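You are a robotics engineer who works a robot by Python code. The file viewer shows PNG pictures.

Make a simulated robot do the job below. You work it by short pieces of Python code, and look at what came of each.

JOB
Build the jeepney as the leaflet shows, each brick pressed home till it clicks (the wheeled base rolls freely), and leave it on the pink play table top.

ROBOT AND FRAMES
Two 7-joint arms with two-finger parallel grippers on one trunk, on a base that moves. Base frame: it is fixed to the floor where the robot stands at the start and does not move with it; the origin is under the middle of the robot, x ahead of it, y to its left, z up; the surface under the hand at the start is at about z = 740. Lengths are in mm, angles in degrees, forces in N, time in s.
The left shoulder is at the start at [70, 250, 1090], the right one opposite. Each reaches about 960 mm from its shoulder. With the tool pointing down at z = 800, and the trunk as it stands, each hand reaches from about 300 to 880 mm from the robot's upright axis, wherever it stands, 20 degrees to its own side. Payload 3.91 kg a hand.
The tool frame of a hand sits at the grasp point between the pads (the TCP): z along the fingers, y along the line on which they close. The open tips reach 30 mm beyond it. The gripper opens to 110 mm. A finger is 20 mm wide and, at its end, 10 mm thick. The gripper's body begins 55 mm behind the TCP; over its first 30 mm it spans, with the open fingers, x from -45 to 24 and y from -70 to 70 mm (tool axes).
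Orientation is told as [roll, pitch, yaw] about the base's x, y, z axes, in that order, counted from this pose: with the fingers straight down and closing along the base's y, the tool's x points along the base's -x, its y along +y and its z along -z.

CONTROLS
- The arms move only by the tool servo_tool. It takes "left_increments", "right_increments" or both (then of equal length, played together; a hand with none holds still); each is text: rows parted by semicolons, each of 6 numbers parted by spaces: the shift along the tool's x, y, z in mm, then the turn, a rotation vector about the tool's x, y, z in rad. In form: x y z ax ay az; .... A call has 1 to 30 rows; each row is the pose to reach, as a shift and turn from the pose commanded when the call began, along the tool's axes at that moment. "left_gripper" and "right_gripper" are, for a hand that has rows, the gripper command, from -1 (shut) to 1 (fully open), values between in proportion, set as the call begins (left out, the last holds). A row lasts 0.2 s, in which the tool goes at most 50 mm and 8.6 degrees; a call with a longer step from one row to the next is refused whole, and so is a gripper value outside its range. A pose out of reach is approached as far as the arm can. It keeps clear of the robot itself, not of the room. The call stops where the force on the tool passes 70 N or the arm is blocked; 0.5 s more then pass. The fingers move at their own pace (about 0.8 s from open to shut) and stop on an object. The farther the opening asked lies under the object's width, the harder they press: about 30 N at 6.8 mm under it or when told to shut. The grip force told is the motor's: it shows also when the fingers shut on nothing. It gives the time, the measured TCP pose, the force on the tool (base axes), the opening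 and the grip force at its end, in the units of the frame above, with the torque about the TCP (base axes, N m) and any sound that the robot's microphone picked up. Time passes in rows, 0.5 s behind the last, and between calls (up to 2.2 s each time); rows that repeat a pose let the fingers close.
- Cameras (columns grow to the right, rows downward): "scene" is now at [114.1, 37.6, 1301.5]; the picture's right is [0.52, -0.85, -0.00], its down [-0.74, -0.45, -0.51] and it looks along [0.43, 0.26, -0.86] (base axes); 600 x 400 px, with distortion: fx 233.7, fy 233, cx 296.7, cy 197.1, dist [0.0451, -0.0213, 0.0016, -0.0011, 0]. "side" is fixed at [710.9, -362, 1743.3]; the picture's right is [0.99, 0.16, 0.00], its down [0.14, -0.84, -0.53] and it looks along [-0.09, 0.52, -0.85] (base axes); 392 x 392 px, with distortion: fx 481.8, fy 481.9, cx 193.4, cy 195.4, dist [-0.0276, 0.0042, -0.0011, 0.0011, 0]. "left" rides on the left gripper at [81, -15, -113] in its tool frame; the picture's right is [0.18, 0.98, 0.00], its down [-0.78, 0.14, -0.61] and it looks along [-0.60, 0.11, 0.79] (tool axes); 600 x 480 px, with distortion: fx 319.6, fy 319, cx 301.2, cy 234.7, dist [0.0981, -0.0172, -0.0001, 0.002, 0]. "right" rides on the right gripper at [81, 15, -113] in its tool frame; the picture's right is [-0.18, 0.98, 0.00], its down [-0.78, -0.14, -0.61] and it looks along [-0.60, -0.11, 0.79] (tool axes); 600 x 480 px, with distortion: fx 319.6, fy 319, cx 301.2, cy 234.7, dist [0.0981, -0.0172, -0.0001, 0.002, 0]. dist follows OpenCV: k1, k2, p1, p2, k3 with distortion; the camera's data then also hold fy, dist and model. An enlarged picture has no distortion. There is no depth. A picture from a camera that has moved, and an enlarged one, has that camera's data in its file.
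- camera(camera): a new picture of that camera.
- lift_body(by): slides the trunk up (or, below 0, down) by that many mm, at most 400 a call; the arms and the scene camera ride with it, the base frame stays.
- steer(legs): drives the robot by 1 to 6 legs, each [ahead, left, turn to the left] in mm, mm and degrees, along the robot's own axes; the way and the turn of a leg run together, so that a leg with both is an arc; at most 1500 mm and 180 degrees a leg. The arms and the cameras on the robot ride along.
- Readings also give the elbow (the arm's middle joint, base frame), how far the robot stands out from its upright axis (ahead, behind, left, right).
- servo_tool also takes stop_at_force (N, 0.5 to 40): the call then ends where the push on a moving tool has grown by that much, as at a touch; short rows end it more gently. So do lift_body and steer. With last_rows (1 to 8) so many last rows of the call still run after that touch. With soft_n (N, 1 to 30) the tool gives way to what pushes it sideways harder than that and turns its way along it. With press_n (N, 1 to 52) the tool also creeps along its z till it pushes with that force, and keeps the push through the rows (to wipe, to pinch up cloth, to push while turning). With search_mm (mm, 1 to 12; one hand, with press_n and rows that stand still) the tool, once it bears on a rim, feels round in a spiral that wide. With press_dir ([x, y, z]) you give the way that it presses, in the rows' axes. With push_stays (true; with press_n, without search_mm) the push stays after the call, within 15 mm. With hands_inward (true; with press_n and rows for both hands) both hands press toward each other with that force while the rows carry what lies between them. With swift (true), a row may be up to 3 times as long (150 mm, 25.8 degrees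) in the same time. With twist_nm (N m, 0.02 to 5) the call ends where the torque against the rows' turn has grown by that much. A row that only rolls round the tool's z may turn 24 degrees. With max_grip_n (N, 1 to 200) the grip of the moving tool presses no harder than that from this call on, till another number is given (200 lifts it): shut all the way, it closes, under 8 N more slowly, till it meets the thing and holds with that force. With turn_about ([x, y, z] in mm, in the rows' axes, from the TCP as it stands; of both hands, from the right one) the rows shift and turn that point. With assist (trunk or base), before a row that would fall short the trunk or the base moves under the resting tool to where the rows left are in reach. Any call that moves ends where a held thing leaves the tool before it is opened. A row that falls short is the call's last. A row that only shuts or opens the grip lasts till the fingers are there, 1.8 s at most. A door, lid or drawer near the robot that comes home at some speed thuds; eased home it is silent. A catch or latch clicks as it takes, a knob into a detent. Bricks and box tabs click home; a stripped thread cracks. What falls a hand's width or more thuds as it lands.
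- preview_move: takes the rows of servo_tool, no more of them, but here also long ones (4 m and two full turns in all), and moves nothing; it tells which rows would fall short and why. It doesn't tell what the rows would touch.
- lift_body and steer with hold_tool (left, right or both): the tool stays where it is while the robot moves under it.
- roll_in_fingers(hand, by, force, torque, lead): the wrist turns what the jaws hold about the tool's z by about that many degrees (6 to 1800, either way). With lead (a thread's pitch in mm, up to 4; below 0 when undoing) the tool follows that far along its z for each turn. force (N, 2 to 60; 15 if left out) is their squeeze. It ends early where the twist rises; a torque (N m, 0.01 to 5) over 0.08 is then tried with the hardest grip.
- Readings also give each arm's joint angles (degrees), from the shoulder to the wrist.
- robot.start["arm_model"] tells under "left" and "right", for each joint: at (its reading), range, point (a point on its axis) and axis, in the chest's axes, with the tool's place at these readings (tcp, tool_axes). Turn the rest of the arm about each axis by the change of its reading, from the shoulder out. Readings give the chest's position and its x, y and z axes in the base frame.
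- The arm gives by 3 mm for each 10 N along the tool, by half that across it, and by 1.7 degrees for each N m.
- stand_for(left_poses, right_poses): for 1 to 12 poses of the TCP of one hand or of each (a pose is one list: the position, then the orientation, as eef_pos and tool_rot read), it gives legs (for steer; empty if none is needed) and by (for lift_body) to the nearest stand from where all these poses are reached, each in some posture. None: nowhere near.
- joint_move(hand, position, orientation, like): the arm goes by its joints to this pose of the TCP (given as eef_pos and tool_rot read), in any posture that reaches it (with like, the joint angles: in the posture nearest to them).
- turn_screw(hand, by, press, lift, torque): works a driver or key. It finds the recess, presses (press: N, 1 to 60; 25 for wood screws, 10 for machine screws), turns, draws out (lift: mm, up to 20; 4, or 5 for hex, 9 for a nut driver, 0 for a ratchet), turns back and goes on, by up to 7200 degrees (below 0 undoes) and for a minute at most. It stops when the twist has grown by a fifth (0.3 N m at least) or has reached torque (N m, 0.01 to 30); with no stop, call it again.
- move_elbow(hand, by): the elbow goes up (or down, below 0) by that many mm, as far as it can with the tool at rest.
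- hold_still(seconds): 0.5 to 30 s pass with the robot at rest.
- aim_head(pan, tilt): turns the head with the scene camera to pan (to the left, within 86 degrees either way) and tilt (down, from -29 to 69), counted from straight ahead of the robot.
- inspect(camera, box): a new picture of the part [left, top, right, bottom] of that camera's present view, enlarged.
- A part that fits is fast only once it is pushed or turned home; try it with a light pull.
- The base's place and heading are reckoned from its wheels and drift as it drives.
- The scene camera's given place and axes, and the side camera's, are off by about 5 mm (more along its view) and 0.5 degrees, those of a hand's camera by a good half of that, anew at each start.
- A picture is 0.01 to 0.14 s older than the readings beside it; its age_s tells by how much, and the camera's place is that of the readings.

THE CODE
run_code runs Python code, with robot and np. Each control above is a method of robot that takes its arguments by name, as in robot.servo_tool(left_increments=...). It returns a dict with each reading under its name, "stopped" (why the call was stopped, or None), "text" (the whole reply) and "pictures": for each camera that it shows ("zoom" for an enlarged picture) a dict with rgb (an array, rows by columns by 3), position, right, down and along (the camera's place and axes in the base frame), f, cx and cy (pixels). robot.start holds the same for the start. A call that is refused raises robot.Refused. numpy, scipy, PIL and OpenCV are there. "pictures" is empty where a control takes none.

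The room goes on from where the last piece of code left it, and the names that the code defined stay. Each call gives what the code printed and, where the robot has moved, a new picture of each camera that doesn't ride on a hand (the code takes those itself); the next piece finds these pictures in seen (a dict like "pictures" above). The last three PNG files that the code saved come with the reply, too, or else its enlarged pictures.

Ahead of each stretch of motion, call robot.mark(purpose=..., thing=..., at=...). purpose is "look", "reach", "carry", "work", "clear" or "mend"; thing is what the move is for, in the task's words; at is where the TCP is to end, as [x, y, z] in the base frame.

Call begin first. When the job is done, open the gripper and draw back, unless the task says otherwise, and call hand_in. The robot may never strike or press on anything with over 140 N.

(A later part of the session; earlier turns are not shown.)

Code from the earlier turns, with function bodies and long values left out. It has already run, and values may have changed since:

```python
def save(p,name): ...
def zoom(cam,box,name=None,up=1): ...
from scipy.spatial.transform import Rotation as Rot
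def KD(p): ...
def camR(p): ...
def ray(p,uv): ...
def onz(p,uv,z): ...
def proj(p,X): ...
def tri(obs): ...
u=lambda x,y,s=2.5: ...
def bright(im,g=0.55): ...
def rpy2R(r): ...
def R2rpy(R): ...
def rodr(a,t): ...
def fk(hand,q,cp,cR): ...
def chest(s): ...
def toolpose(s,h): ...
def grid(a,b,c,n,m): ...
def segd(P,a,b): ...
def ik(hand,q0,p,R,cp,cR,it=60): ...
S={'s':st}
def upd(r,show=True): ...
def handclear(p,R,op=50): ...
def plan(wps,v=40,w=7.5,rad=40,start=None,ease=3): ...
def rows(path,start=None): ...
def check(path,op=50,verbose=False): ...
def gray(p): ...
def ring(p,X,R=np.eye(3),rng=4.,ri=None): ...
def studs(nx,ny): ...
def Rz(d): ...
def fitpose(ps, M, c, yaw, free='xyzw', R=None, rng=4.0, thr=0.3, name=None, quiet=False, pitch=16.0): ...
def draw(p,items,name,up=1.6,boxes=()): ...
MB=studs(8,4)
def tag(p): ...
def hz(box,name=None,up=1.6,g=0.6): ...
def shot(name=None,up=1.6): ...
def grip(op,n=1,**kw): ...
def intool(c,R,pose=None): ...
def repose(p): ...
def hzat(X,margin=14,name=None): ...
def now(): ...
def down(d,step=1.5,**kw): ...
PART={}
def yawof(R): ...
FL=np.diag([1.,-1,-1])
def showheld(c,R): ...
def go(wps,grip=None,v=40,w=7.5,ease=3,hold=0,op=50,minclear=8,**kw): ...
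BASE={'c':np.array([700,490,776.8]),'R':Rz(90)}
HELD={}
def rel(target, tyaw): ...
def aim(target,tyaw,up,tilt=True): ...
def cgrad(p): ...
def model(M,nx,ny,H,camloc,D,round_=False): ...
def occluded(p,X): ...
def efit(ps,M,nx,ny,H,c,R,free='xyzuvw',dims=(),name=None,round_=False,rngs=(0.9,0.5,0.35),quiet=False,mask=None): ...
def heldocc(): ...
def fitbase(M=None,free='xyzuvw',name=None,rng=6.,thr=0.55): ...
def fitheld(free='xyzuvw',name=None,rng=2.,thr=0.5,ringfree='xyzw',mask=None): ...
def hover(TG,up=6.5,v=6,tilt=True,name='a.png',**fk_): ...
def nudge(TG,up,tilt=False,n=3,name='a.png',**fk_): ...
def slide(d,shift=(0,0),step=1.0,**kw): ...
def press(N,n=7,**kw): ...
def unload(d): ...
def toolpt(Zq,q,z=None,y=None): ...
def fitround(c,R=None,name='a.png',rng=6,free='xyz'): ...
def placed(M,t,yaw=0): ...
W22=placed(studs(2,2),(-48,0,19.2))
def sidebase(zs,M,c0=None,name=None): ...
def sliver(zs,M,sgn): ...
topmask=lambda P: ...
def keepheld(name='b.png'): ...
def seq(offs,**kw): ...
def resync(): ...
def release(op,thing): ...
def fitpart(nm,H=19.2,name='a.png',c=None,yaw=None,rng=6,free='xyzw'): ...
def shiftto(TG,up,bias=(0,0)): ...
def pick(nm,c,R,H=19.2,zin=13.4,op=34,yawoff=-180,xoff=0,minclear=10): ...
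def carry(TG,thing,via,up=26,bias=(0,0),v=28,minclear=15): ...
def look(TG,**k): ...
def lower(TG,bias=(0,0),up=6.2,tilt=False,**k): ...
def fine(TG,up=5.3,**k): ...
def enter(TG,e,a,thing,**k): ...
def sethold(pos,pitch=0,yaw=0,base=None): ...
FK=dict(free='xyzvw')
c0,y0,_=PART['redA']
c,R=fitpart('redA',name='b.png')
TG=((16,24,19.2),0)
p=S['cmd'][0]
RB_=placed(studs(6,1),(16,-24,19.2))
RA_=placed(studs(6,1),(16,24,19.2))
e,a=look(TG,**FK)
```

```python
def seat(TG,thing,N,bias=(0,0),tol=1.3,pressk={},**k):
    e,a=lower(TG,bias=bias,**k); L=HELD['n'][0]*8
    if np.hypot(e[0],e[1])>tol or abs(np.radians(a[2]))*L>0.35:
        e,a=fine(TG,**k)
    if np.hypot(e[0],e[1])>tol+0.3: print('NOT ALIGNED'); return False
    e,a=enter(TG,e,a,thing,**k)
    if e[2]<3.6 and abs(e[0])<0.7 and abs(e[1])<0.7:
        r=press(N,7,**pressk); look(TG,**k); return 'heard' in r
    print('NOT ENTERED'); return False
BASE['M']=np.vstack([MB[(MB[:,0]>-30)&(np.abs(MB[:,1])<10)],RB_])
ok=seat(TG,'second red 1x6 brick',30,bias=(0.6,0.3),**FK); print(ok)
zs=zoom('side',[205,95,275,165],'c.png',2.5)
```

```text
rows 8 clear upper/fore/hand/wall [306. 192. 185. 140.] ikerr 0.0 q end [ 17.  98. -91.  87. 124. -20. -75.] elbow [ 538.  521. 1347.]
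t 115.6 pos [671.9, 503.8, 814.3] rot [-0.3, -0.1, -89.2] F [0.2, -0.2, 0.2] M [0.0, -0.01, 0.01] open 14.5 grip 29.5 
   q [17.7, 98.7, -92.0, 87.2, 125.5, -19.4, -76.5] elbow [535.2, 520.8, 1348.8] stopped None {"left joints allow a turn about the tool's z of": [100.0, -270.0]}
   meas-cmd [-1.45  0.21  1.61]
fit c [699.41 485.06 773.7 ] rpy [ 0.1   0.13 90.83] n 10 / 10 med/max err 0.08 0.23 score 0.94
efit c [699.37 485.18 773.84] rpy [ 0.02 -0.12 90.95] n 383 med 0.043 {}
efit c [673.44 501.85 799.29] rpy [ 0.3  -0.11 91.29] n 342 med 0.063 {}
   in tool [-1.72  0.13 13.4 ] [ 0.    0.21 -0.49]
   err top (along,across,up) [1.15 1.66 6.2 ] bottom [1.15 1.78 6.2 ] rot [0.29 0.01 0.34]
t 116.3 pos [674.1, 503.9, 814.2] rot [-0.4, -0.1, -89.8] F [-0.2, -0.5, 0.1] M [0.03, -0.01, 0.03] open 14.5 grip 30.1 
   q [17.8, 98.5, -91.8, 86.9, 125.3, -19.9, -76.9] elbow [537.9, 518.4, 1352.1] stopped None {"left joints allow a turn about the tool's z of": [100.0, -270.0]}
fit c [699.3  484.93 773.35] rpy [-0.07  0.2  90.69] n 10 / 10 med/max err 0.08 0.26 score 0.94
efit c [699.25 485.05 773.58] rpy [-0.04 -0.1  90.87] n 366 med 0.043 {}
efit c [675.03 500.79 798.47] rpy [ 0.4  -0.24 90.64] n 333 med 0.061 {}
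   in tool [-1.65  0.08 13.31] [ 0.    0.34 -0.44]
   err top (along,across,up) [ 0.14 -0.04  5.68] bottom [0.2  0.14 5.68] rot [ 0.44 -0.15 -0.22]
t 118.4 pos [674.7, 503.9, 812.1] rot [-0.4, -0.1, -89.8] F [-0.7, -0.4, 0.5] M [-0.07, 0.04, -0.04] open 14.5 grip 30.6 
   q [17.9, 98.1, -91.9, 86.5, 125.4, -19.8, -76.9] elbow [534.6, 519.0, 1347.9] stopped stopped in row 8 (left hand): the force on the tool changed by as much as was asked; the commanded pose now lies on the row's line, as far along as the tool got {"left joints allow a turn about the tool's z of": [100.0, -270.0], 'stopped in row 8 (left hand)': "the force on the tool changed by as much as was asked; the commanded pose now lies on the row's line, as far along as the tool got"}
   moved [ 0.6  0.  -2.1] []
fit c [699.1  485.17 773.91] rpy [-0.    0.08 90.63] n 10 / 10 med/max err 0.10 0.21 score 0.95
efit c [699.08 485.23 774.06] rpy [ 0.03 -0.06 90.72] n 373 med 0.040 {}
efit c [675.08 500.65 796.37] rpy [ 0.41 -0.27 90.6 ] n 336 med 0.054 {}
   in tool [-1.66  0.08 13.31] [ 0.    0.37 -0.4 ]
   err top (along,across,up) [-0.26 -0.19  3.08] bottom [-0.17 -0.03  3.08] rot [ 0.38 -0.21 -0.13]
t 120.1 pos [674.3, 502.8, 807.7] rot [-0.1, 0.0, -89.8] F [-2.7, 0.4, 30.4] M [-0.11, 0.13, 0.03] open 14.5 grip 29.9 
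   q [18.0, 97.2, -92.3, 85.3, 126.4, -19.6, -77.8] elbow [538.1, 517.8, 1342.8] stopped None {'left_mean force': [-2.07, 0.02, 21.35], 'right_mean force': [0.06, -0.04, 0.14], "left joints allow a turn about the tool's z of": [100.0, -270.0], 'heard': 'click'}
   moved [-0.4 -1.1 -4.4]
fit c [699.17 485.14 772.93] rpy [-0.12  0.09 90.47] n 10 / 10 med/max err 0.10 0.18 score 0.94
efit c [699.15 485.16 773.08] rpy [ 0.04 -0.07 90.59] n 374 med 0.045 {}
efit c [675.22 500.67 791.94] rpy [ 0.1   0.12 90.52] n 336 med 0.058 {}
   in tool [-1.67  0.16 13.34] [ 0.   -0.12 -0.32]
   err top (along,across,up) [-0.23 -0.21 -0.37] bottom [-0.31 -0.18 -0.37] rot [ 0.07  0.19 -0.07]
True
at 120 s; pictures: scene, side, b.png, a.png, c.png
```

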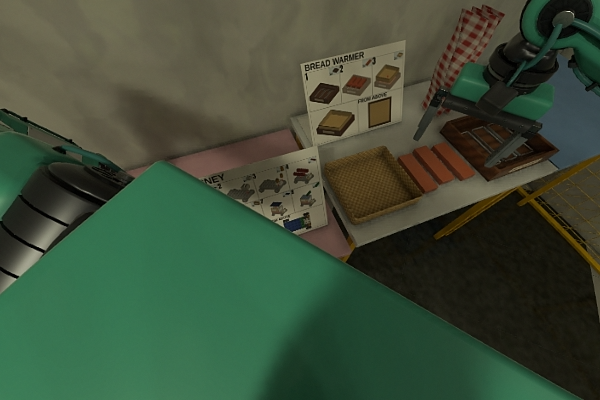

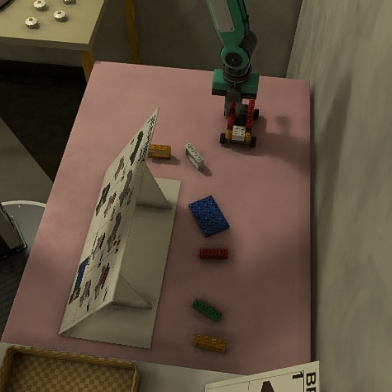

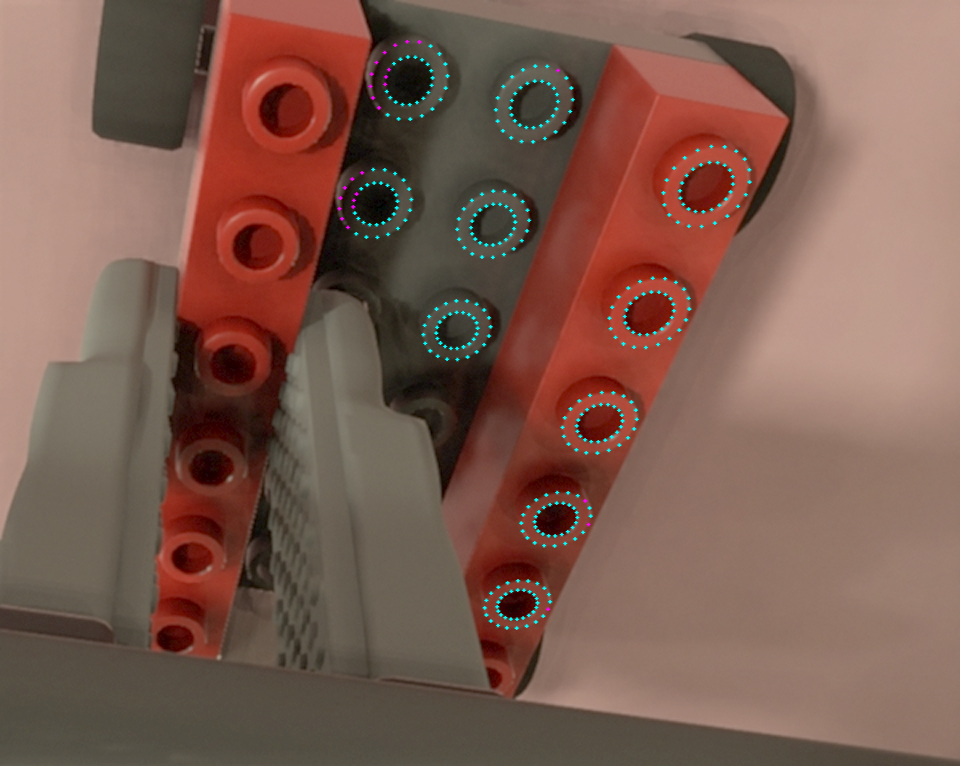

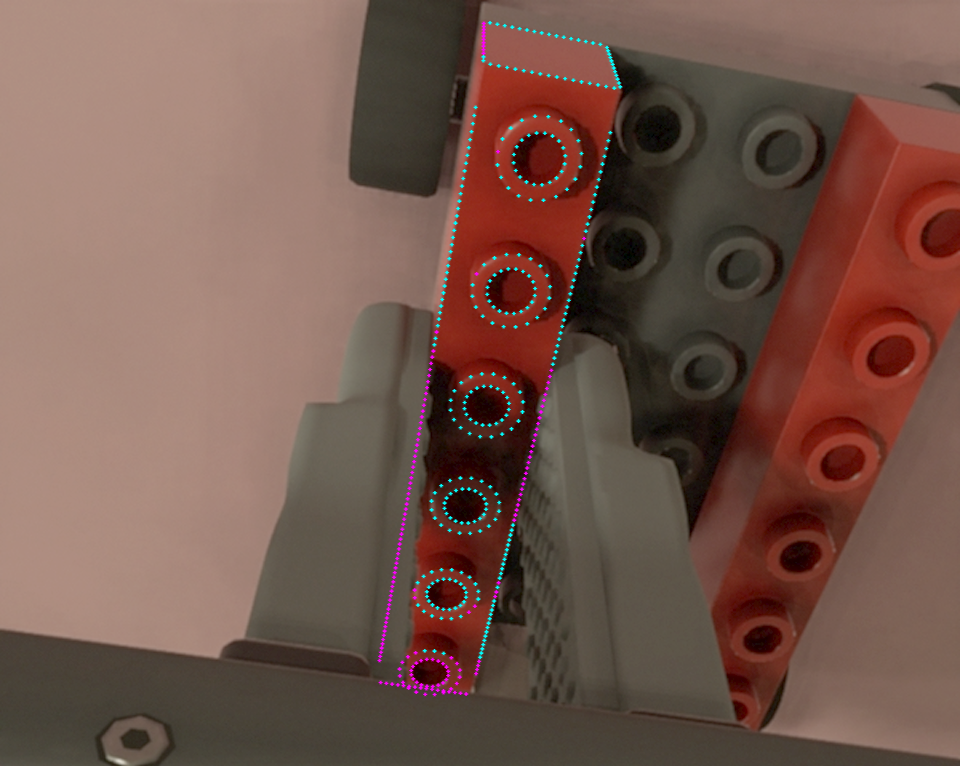

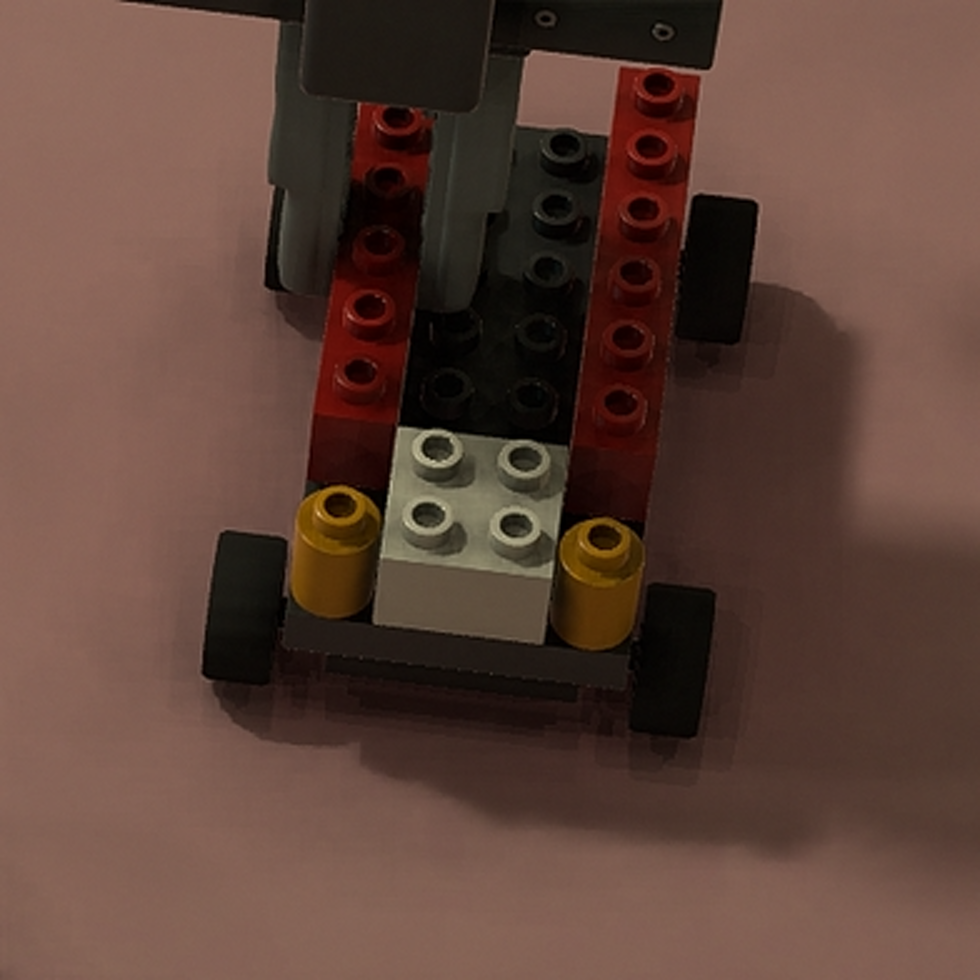

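```python
release(28,'second red 1x6 brick')
c0,y0,_=PART['ww']; c=c0+[3,-1.5,-2]
robot.mark(purpose='reach',thing='white windscreen',at=[float(c[0]),float(c[1]),777])
p,R=S['cmd']
r=go([(p+[0,0,27],None)],v=8,op=28)
shot('c.png')
r=go([(p+[-8,-15,48],None),((612,385,852),[0,0,y0-90+5]),((c[0],c[1],835),[0,0,y0-90])],grip=84,v=22,op=84,minclear=18)
c,R=fitpart('ww',H=38.4,c=c,name='a.png')
shot('b.png')
```

```text
t 121.1 pos [674.6, 502.8, 808.1] rot [-0.4, 0.0, -89.8] F [0.1, -0.5, -0.5] M [0.06, 0.02, 0.0] open 14.5 grip 30.0 
   q [17.7, 97.8, -91.9, 86.3, 125.2, -19.5, -76.7] elbow [537.5, 518.0, 1346.0] stopped None {"left joints allow a turn about the tool's z of": [100.0, -270.0]}
t 121.6 pos [674.6, 503.6, 808.0] rot [-0.5, 0.0, -89.8] F [-0.2, 0.1, -0.3] M [0.02, 0.02, -0.01] open 28.3 grip 0.1 
   q [17.7, 97.7, -91.9, 86.2, 125.2, -19.7, -76.6] elbow [537.5, 518.0, 1346.0] stopped None {'left_mean force': [0.27, 0.42, -0.56], 'right_mean force': [0.07, -0.16, -0.06], "left joints allow a turn about the tool's z of": [100.0, -270.0]}
   resync [0.82 0.47 1.72]
rows 6 clear upper/fore/hand/wall [303. 192. 186. 138.] ikerr 0.0 q end [ 18. 101. -90.  89. 123. -21. -75.] elbow [ 533.  524. 1365.]
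t 123.0 pos [671.1, 503.4, 835.3] rot [-0.4, 0.0, -89.8] F [-0.2, 0.2, -0.3] M [0.0, 0.01, -0.01] open 28.3 grip 0.1 
   q [17.7, 101.4, -90.7, 89.6, 123.9, -20.8, -75.4] elbow [531.6, 522.4, 1368.3] stopped None {"left joints allow a turn about the tool's z of": [100.0, -270.0]}
   meas-cmd [-4.8  0.6  1.3]
rows 11 clear upper/fore/hand/wall [310.  38.  33. 139.] ikerr 0.0 q end [  9.  99. -74. 111.  68. -27. -59.] elbow [ 544.  513. 1358.]
t 125.7 pos [594.4, 360.7, 836.1] rot [-0.1, -0.2, -136.8] F [-0.2, 0.3, 0.0] M [0.01, 0.0, 0.01] open 84.5 grip 0.1 
   q [9.4, 100.0, -75.0, 111.7, 67.4, -26.2, -58.8] elbow [543.6, 510.6, 1364.6] stopped None {"left joints allow a turn about the tool's z of": [260.0, -230.0]}
   meas-cmd [-1.93  0.37  1.1 ]
efit c [597.48 360.19 779.86] rpy [  0.     0.   -46.93] n 419 med 0.031 {}
at 126 s; pictures: scene, side, c.png, a.png, b.png
```

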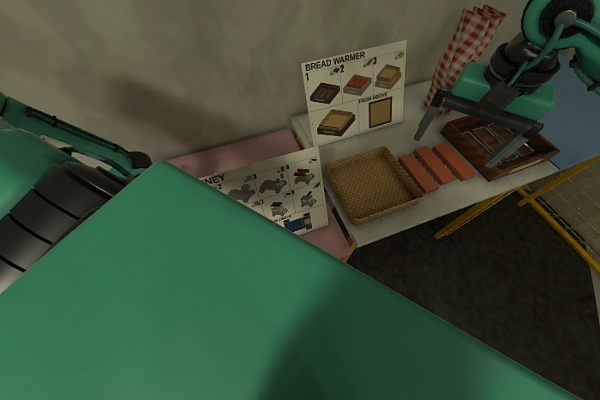

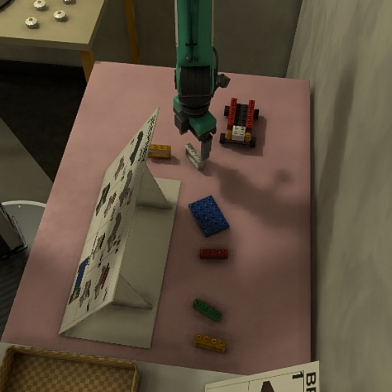

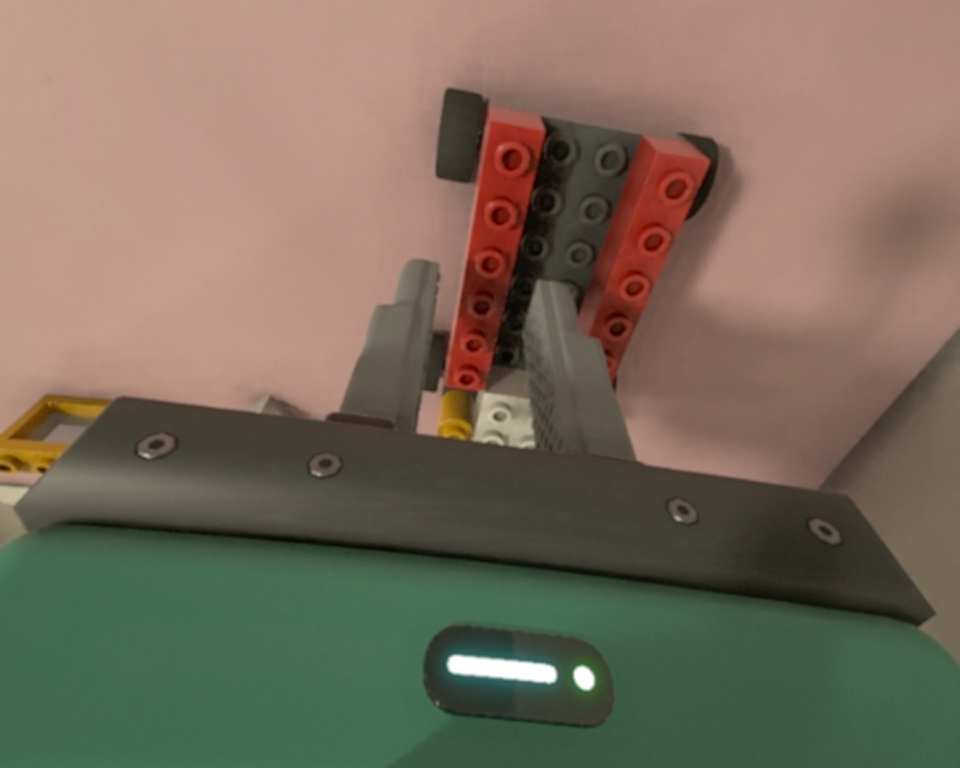

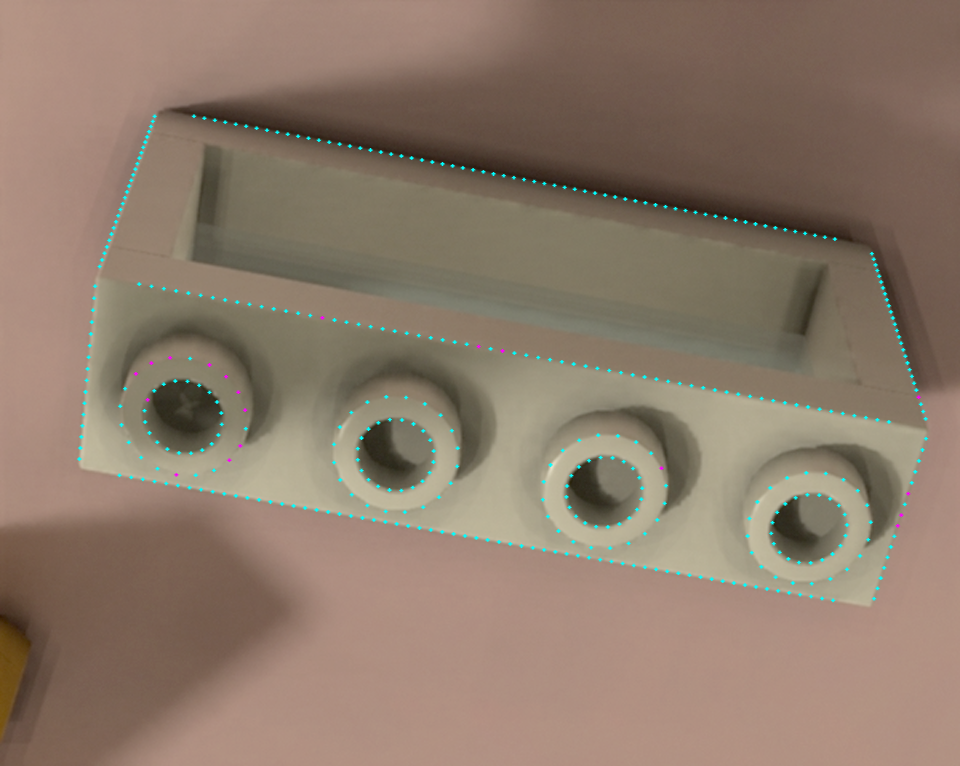

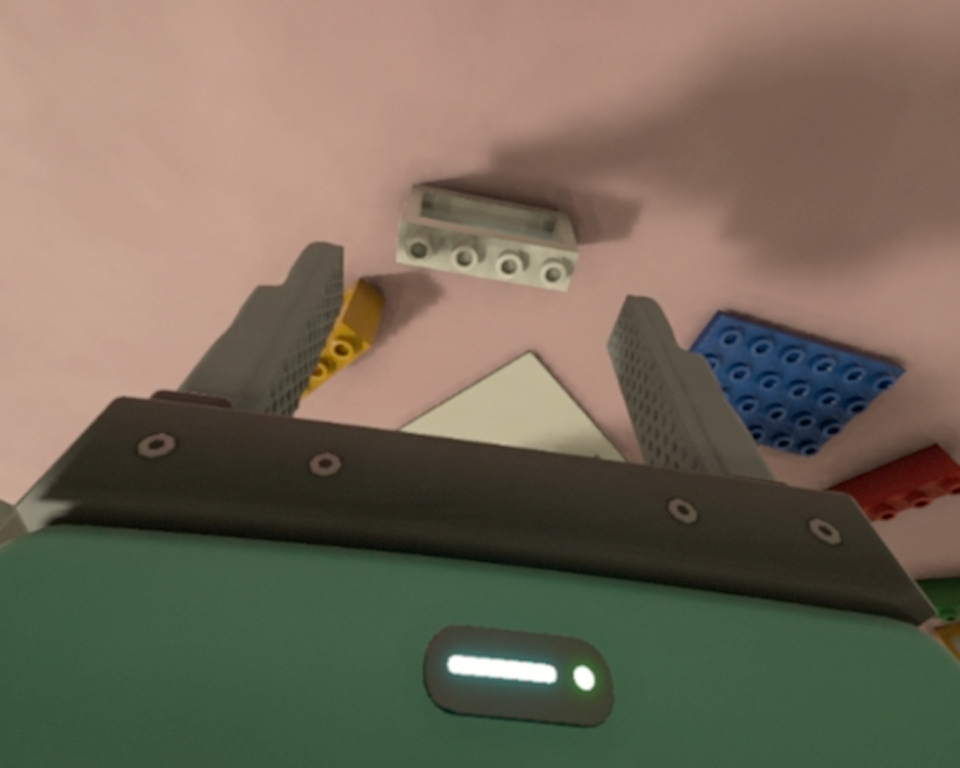

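```python
zs=zoom('side',[205,90,275,160]); sidebase(zs,np.vstack([W22,RB_,RA_]))
pick('ww',c,R,H=38.4,zin=-4.0,op=84,yawoff=-90)
TG=((-24,0,57.6),-90); p=S['cmd'][0]
print(aim(*TG,0,False)[0],R2rpy(aim(*TG,0,False)[1]))
carry(TG,'white windscreen',[(p+[4,2,50],None),((680,435,862),'end')],up=24,bias=(1.0,0),v=24)
BASE['M']=np.vstack([MB[(MB[:,0]>-10)&(np.abs(MB[:,1])<10)],RB_,RA_])
e,a=look(TG)
```

```text
fit c [695.62 487.84 774.5 ] rpy [ 0.   0.  90.4] n 16 / 16 med/max err 0.14 0.36 score 0.97
rows 11 clear upper/fore/hand/wall [278.  36.  33. 199.] ikerr 0.0 q end [  9.  91. -76. 103.  64. -26. -58.] elbow [ 551.  508. 1303.]
t 128.7 pos [596.7, 361.0, 777.7] rot [-0.1, -0.2, -136.8] F [0.2, -0.8, 0.7] M [-0.03, 0.01, -0.01] open 84.5 grip 0.1 
   q [8.1, 91.9, -75.5, 104.2, 63.4, -25.3, -57.0] elbow [551.1, 506.7, 1310.1] stopped None {"left joints allow a turn about the tool's z of": [110.0, -230.0]}
   meas-cmd [-0.78  0.81  1.84]
efit c [596.69 360.03 779.59] rpy [  0.     0.   -46.86] n 409 med 0.056 {}
   in tool [-0.69 -0.43 -3.73] [ 0.2   0.1  90.06]
t 130.1 pos [596.3, 361.4, 777.5] rot [0.0, -0.3, -136.8] F [-0.5, 0.7, 0.3] M [0.01, 0.02, 0.0] open 62.9 grip 29.6 
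   q [8.0, 91.9, -75.5, 104.1, 63.4, -25.1, -57.1] elbow [551.1, 506.7, 1310.1] stopped None {'left_mean force': [-0.17, 0.08, 0.09], 'right_mean force': [0.09, -0.02, -0.07], "left joints allow a turn about the tool's z of": [110.0, -230.0]}
efit c [596.47 359.05 779.33] rpy [  0.15   0.15 -47.08] n 376 med 0.066 {}
   in tool [-1.53  0.14 -3.46] [ 0.45 -0.15 90.28]
[700.1  463.07 828.89] [  0.     0.   -89.26]
rows 12 clear upper/fore/hand/wall [280.  40.  43. 115.] ikerr 0.0 q end [ 14. 101. -80.  90. 115. -26. -65.] elbow [ 537.  519. 1371.]
t 132.9 pos [699.7, 465.2, 854.7] rot [-0.2, -0.3, -89.0] F [-0.1, -1.1, 0.1] M [0.0, -0.01, -0.01] open 62.9 grip 29.8 
   q [14.0, 102.0, -80.7, 90.7, 116.4, -25.7, -65.6] elbow [532.7, 520.5, 1377.3] stopped None {"left joints allow a turn about the tool's z of": [110.0, -270.0]}
   meas-cmd [-0.4   1.16  1.81]
fit c [698.77 485.31 773.54] rpy [-0.01  0.13 90.73] n 16 / 20 med/max err 0.07 0.34 score 0.91
efit c [698.7  485.32 773.7 ] rpy [ 0.1   0.05 90.72] n 628 med 0.059 {}
efit c [700.2  462.97 856.82] rpy [-0.06  0.02  0.88] n 374 med 0.032 {}
   in tool [-1.09  0.07 -3.92] [ 0.24  0.18 90.12]
   err top (along,across,up) [ 1.55 -1.08 25.51] bottom [ 1.55 -1.13 25.51] rot [-0.07  0.01  0.16]
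at 133 s; pictures: scene, side, b.png, a.png
```

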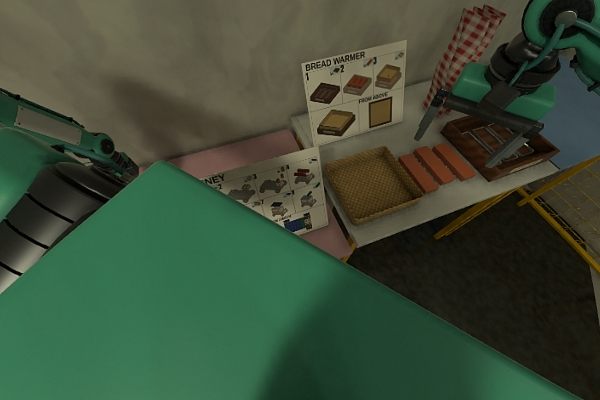

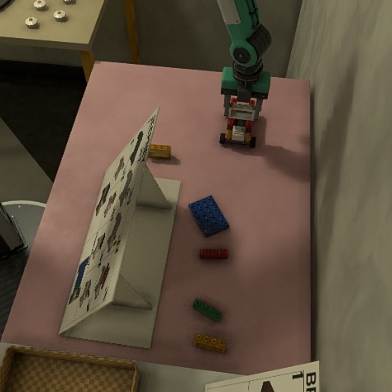

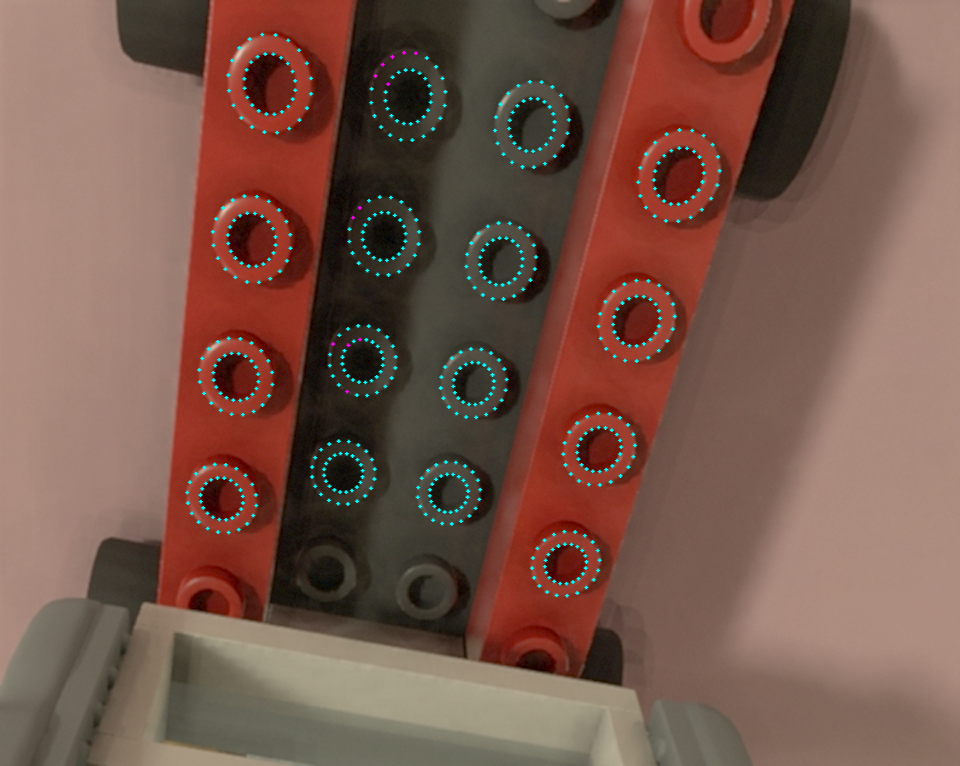

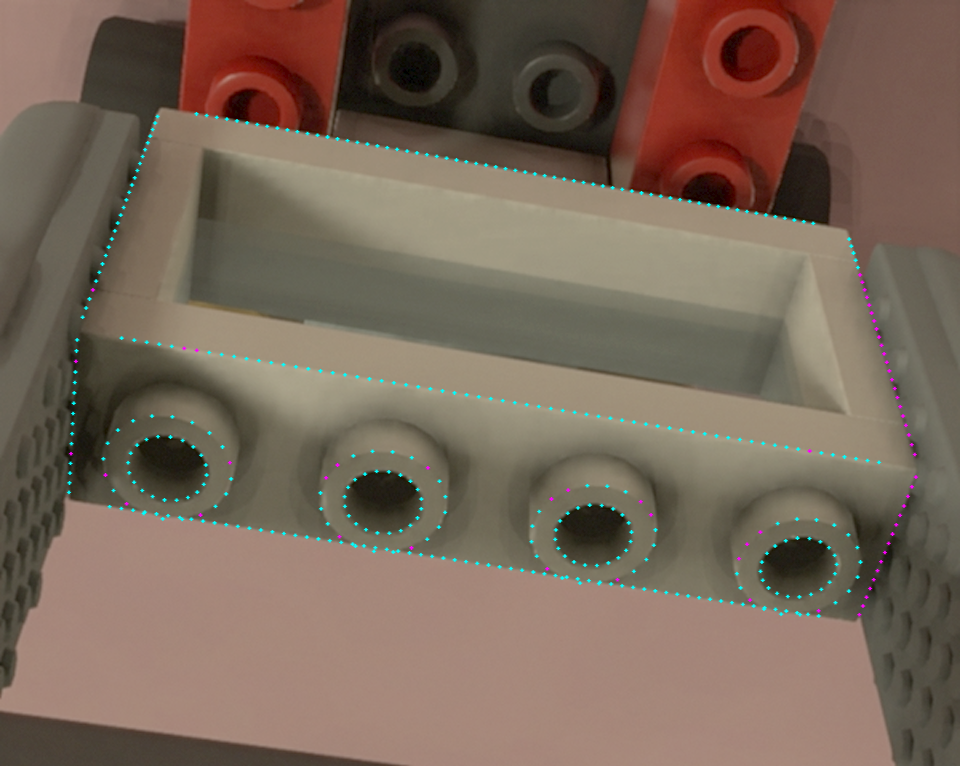

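```python
ok=seat(TG,'white windscreen',20,bias=(0,0),tol=1.0); print(ok)
zs=zoom('side',[205,90,275,160],'c.png',2.5)
```

```text
rows 6 clear upper/fore/hand/wall [309. 180. 170. 115.] ikerr 0.0 q end [ 13.  99. -80.  88. 114. -25. -64.] elbow [ 542.  517. 1355.]
t 134.4 pos [696.1, 464.6, 834.7] rot [-0.2, -0.1, -89.1] F [-0.1, 0.3, 0.2] M [0.0, 0.02, -0.03] open 62.9 grip 29.9 
   q [13.4, 99.6, -81.1, 89.1, 115.4, -24.6, -64.9] elbow [539.7, 516.5, 1363.0] stopped None {"left joints allow a turn about the tool's z of": [110.0, -270.0]}
   meas-cmd [-2.92  2.14  1.11]
fit c [699.71 484.76 773.38] rpy [ 0.11 -0.07 90.65] n 16 / 20 med/max err 0.06 0.23 score 0.91
efit c [699.68 484.75 773.6 ] rpy [ 0.14 -0.14 90.67] n 628 med 0.053 {}
efit c [699.11 461.41 837.57] rpy [0.16 0.02 0.77] n 375 med 0.027 {}
   in tool [-1.06  0.06 -3.97] [ 0.26  0.18 90.13]
   err top (along,across,up) [0.82 1.   6.42] bottom [0.84 0.91 6.42] rot [-0.12 -0.03  0.1 ]
t 135.0 pos [697.3, 462.7, 833.6] rot [-0.2, -0.1, -89.1] F [-0.3, 0.9, 0.5] M [-0.02, 0.0, 0.0] open 62.9 grip 30.3 
   q [13.5, 99.4, -80.9, 88.8, 115.3, -24.8, -64.8] elbow [538.8, 516.3, 1357.0] stopped None {"left joints allow a turn about the tool's z of": [110.0, -270.0]}
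fit c [699.55 484.82 773.73] rpy [ 0.09 -0.09 90.65] n 16 / 20 med/max err 0.04 0.28 score 0.91
efit c [699.5  484.81 773.97] rpy [ 0.16 -0.12 90.66] n 623 med 0.055 {}
efit c [700.11 460.6  836.44] rpy [ 0.17 -0.03  0.8 ] n 374 med 0.029 {}
   in tool [-1.06  0.06 -3.97] [ 0.27  0.23 90.1 ]
   err top (along,across,up) [-0.09 -0.16  4.92] bottom [-0.05 -0.3   4.92] rot [-0.19 -0.05  0.14]
t 136.8 pos [696.8, 462.3, 830.8] rot [-0.1, -0.1, -89.1] F [-1.0, 0.6, 0.9] M [0.0, -0.04, 0.01] open 62.9 grip 30.1 
   q [13.4, 99.1, -80.9, 88.7, 115.0, -24.6, -64.5] elbow [542.4, 514.6, 1355.8] stopped stopped in row 7 (left hand): the force on the tool changed by as much as was asked; the commanded pose now lies on the row's line, as far along as the tool got {"left joints allow a turn about the tool's z of": [110.0, -270.0], 'stopped in row 7 (left hand)': "the force on the tool changed by as much as was asked; the commanded pose now lies on the row's line, as far along as the tool got"}
   moved [-0.5 -0.4 -2.8] []
fit c [699.63 484.93 772.93] rpy [-0.05 -0.05 90.71] n 16 / 20 med/max err 0.06 0.23 score 0.91
efit c [699.58 484.95 773.14] rpy [ 0.09 -0.15 90.71] n 628 med 0.051 {}
efit c [699.92 460.65 833.63] rpy [ 0.15 -0.09  0.78] n 374 med 0.029 {}
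   in tool [-1.06  0.06 -3.96] [ 0.25  0.19 90.13]
   err top (along,across,up) [-0.15  0.05  2.96] bottom [-0.15 -0.08  2.96] rot [-0.18 -0.    0.06]
t 138.4 pos [696.9, 461.7, 830.4] rot [-0.1, -0.2, -89.1] F [-0.4, 0.0, 20.2] M [-0.07, 0.11, 0.01] open 62.9 grip 30.2 
   q [13.5, 98.4, -81.0, 87.8, 115.6, -24.8, -65.3] elbow [542.0, 517.2, 1353.0] stopped None {'left_mean force': [-1.0, -0.03, 14.98], 'right_mean force': [-0.3, 0.0, -0.31], "left joints allow a turn about the tool's z of": [110.0, -270.0], 'heard': 'click'}
   moved [ 0.1 -0.6 -0.4]
fit c [699.58 484.88 775.44] rpy [ 0.01 -0.02 90.75] n 16 / 20 med/max err 0.09 0.22 score 0.91
efit c [699.55 484.87 775.6 ] rpy [ 0.09 -0.14 90.76] n 627 med 0.056 {}
efit c [699.92 460.68 833.29] rpy [ 0.02 -0.07  0.79] n 375 med 0.035 {}
   in tool [-1.04  0.06 -4.02] [ 0.22  0.17 90.11]
   err top (along,across,up) [-0.06  0.04  0.15] bottom [-0.15 -0.08  0.15] rot [-0.15  0.12  0.02]
True
at 138 s; pictures: scene, side, b.png, a.png, c.png
```

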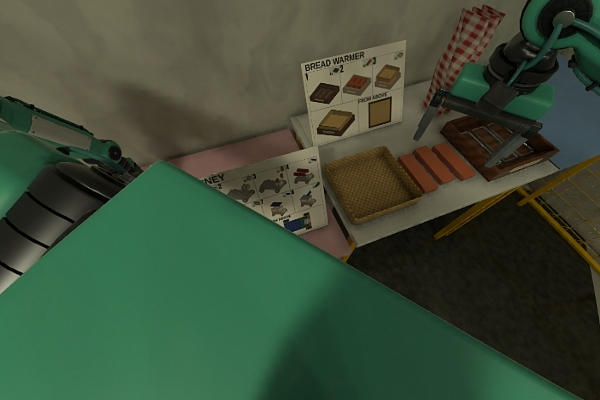

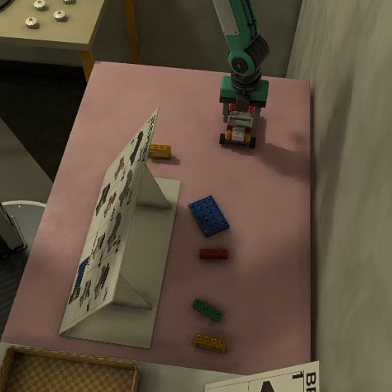

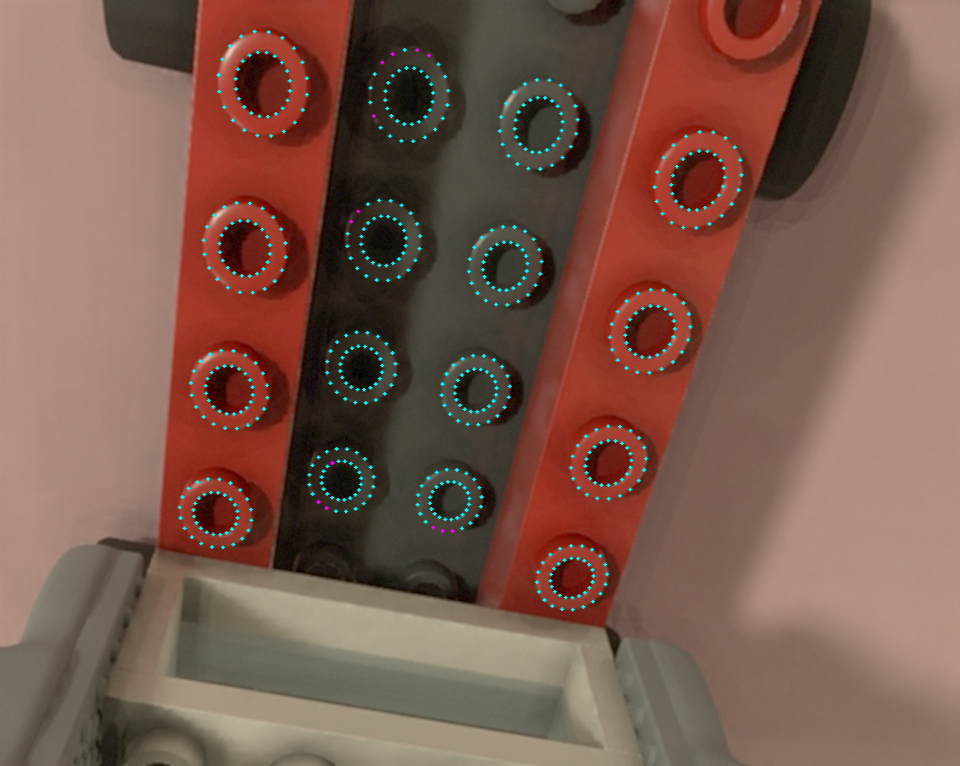

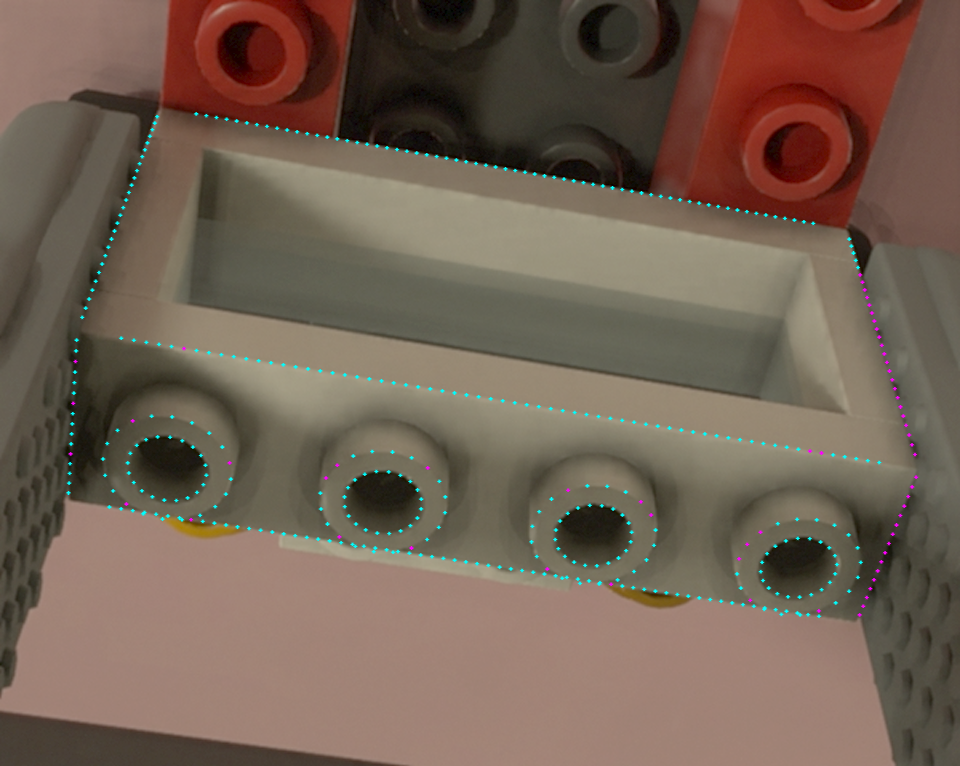

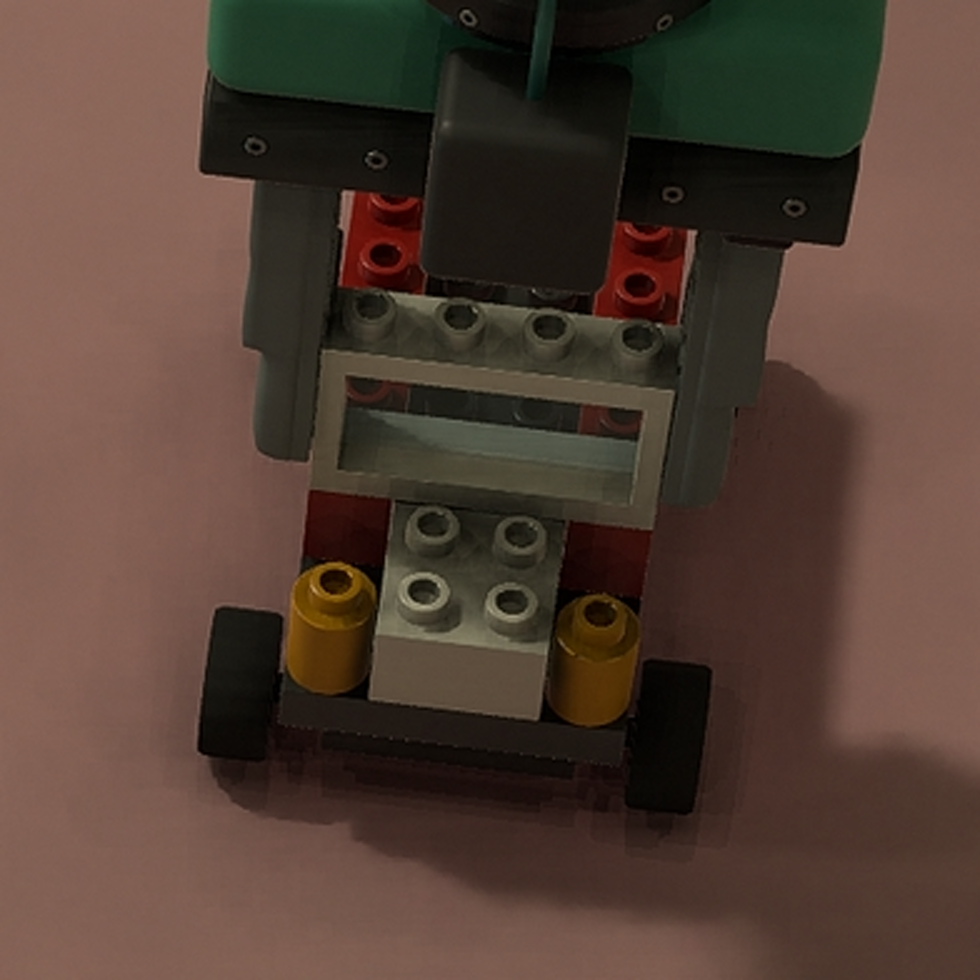

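```python
release(78,'white windscreen')
c0,y0,_=PART['y2']; c=c0+[3.5,-1.5,-3.3]
def leanpose(c,yw,lean=22):
    d=Rz(yw)[:,0]; Rt=rodr(Rz(yw)[:,1],np.radians(lean))@rpy2R([0,0,yw-180]); return c+2.2*d+[0,0,-9.0],Rt
T0,Rt=leanpose(c,y0); print(T0,R2rpy(Rt))
robot.mark(purpose='reach',thing='yellow side window',at=T0.round(0).tolist())
p,R=S['cmd']
r=go([(p+[0,0,42],None)],v=9,op=78)
wps=[(p+[-25,-10,55],None),((570,400,858),Rt),(T0-52*Rt[:,2],None)]
path=plan(wps,20,7.5,start=S['cmd']); check(path,36,True); print(robot.preview_move(left_increments=rows(path,S['cmd']))['text'])
```

```text
t 139.3 pos [697.9, 461.9, 830.8] rot [-0.1, -0.2, -89.1] F [0.1, 0.0, -0.2] M [0.0, 0.06, -0.03] open 62.9 grip 30.0 
   q [13.3, 99.0, -80.9, 88.7, 115.0, -24.5, -64.5] elbow [539.1, 516.2, 1354.2] stopped None {"left joints allow a turn about the tool's z of": [110.0, -270.0]}
t 139.9 pos [697.8, 462.1, 831.1] rot [-0.2, -0.2, -89.6] F [-0.1, -1.1, -1.0] M [-0.01, -0.04, 0.01] open 77.9 grip 0.0 
   q [13.4, 99.0, -81.0, 88.6, 115.2, -24.6, -65.3] elbow [539.1, 516.2, 1354.2] stopped None {'left_mean force': [-0.06, 0.14, -0.07], 'right_mean force': [0.19, 0.15, 0.02], "left joints allow a turn about the tool's z of": [110.0, -270.0]}
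   resync [-0.73 -0.4   0.83]
[506.34 362.56 770.7 ] [   0.    -22.   -175.89]
rows 7 clear upper/fore/hand/wall [307. 178. 162. 116.] ikerr 0.0 q end [ 14. 104. -80.  92. 115. -27. -65.] elbow [ 532.  519. 1388.]
t 141.6 pos [697.3, 462.4, 872.8] rot [-0.2, -0.2, -89.6] F [-0.7, -0.1, -0.6] M [0.0, 0.0, 0.01] open 77.9 grip 0.2 
   q [14.4, 104.2, -80.1, 92.9, 116.0, -26.6, -65.3] elbow [528.9, 519.1, 1391.2] stopped None {"left joints allow a turn about the tool's z of": [110.0, -270.0]}
   meas-cmd [-1.8  1.1  0.7]
[696. 460. 874.] [ 14. 104. -80.  93. 115. -27. -64.] [ 531.  518. 1391.] [326. 184. 158. 119.   0.]
[682. 454. 881.] [ 13. 106. -79.  97. 113. -25. -61.] [ 529.  518. 1403.] [331. 173. 144. 134.   0.]
[669. 449. 884.] [ 13. 107. -80.  99. 113. -25. -65.] [ 526.  519. 1408.] [333. 165. 135. 144.   0.]
[660. 445. 882.] [ 16. 107. -82.  99. 115. -26. -74.] [ 524.  522. 1405.] [333. 162. 135. 149.   0.]
[652. 440. 879.] [ 18. 106. -84. 100. 117. -27. -83.] [ 522.  525. 1402.] [333. 159. 130. 155.   0.]
[643. 436. 877.] [ 20. 106. -86. 100. 119. -28. -92.] [ 520.  528. 1399.] [332. 155. 126. 162.   0.]
[635. 432. 875.] [  21.  106.  -87.  100.  120.  -30. -100.] [ 520.  529. 1395.] [331. 152. 124. 161.   0.]
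[626. 428. 873.] [  23.  105.  -88.  100.  120.  -31. -107.] [ 519.  531. 1392.] [330. 147. 120. 154.   0.]
[617. 423. 870.] [  24.  105.  -89.  101.  121.  -33. -114.] [ 520.  531. 1388.] [328. 142. 113. 149.   0.]
[609. 419. 868.] [  25.  104.  -89.  101.  120.  -35. -121.] [ 520.  532. 1384.] [327. 136. 104. 146.   0.]
[600. 415. 866.] [  25.  104.  -89.  101.  120.  -36. -127.] [ 522.  531. 1380.] [325. 130.  96. 144.   0.]
[592. 411. 864.] [  26.  103.  -90.  102.  119.  -38. -133.] [ 523.  531. 1376.] [323. 123.  90. 145.   0.]
[583. 406. 861.] [  26.  102.  -90.  102.  117.  -40. -138.] [ 525.  530. 1372.] [321. 115.  83. 147.   0.]
[574. 402. 859.] [  26.  102.  -89.  103.  116.  -42. -143.] [ 527.  529. 1367.] [318. 106.  70. 152.   0.]
[564. 395. 853.] [  26.  101.  -89.  104.  114.  -41. -144.] [ 530.  527. 1361.] [315.  94.  60. 161.   0.]
[552. 385. 842.] [  25.   99.  -89.  105.  111.  -40. -140.] [ 534.  524. 1352.] [309.  76.  50. 174.   0.]
[539. 375. 831.] [  24.   97.  -89.  106.  108.  -38. -137.] [ 538.  521. 1342.] [303.  59.  42. 187.   0.]
[528. 366. 821.] [  24.   96.  -90.  107.  105.  -37. -133.] [ 541.  518. 1333.] [297.  46.  36. 198.   0.]
[526. 364. 819.] [  23.   96.  -90.  107.  105.  -36. -133.] [ 542.  517. 1330.] [296.  43.  35. 201.   0.]
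rows 19 clear upper/fore/hand/wall [296.  43.  35. 119.] ikerr 0.0 q end [  23.   96.  -90.  107.  105.  -36. -133.] elbow [ 542.  517. 1330.]
every row is in reach
at 142 s; pictures: scene, side
```

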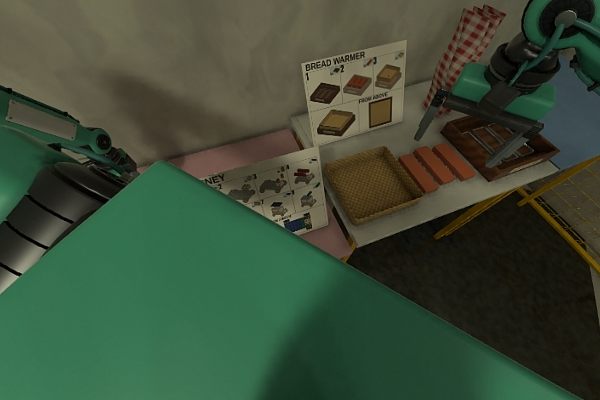

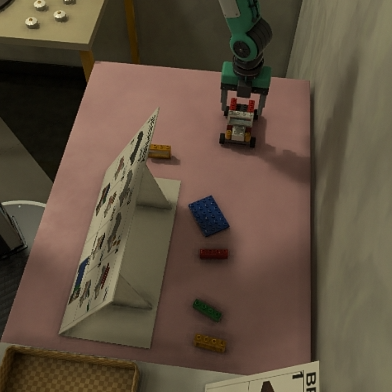

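```python
r=go([(p+[-25,-10,55],None),((570,400,860),Rt),(T0-58*Rt[:,2],None)],grip=38,v=16,op=38,minclear=25)
c,R=fitpart('y2',H=38.4,c=c,name='a.png')
shot('b.png')
zs=zoom('side',[125,60,235,180],'c.png',2.5)
```

```text
rows 20 clear upper/fore/hand/wall [299.  44.  34. 119.] ikerr 0.0 q end [  24.   96.  -89.  107.  105.  -37. -133.] elbow [ 541.  518. 1335.]
t 145.9 pos [526.6, 364.8, 825.0] rot [0.0, -22.3, -175.7] F [-0.4, 0.2, -0.2] M [0.0, 0.01, 0.06] open 38.4 grip 0.0 
   q [24.0, 96.6, -89.8, 107.7, 105.1, -36.9, -133.0] elbow [540.3, 520.7, 1340.4] stopped None {"left joints allow a turn about the tool's z of": [40.0, -300.0]}
   meas-cmd [-1.42  0.68  0.52]
efit c [503.15 361.86 780.71] rpy [0.   0.   4.19] n 346 med 0.053 {}
at 146 s; pictures: scene, side, a.png, b.png, c.png
```

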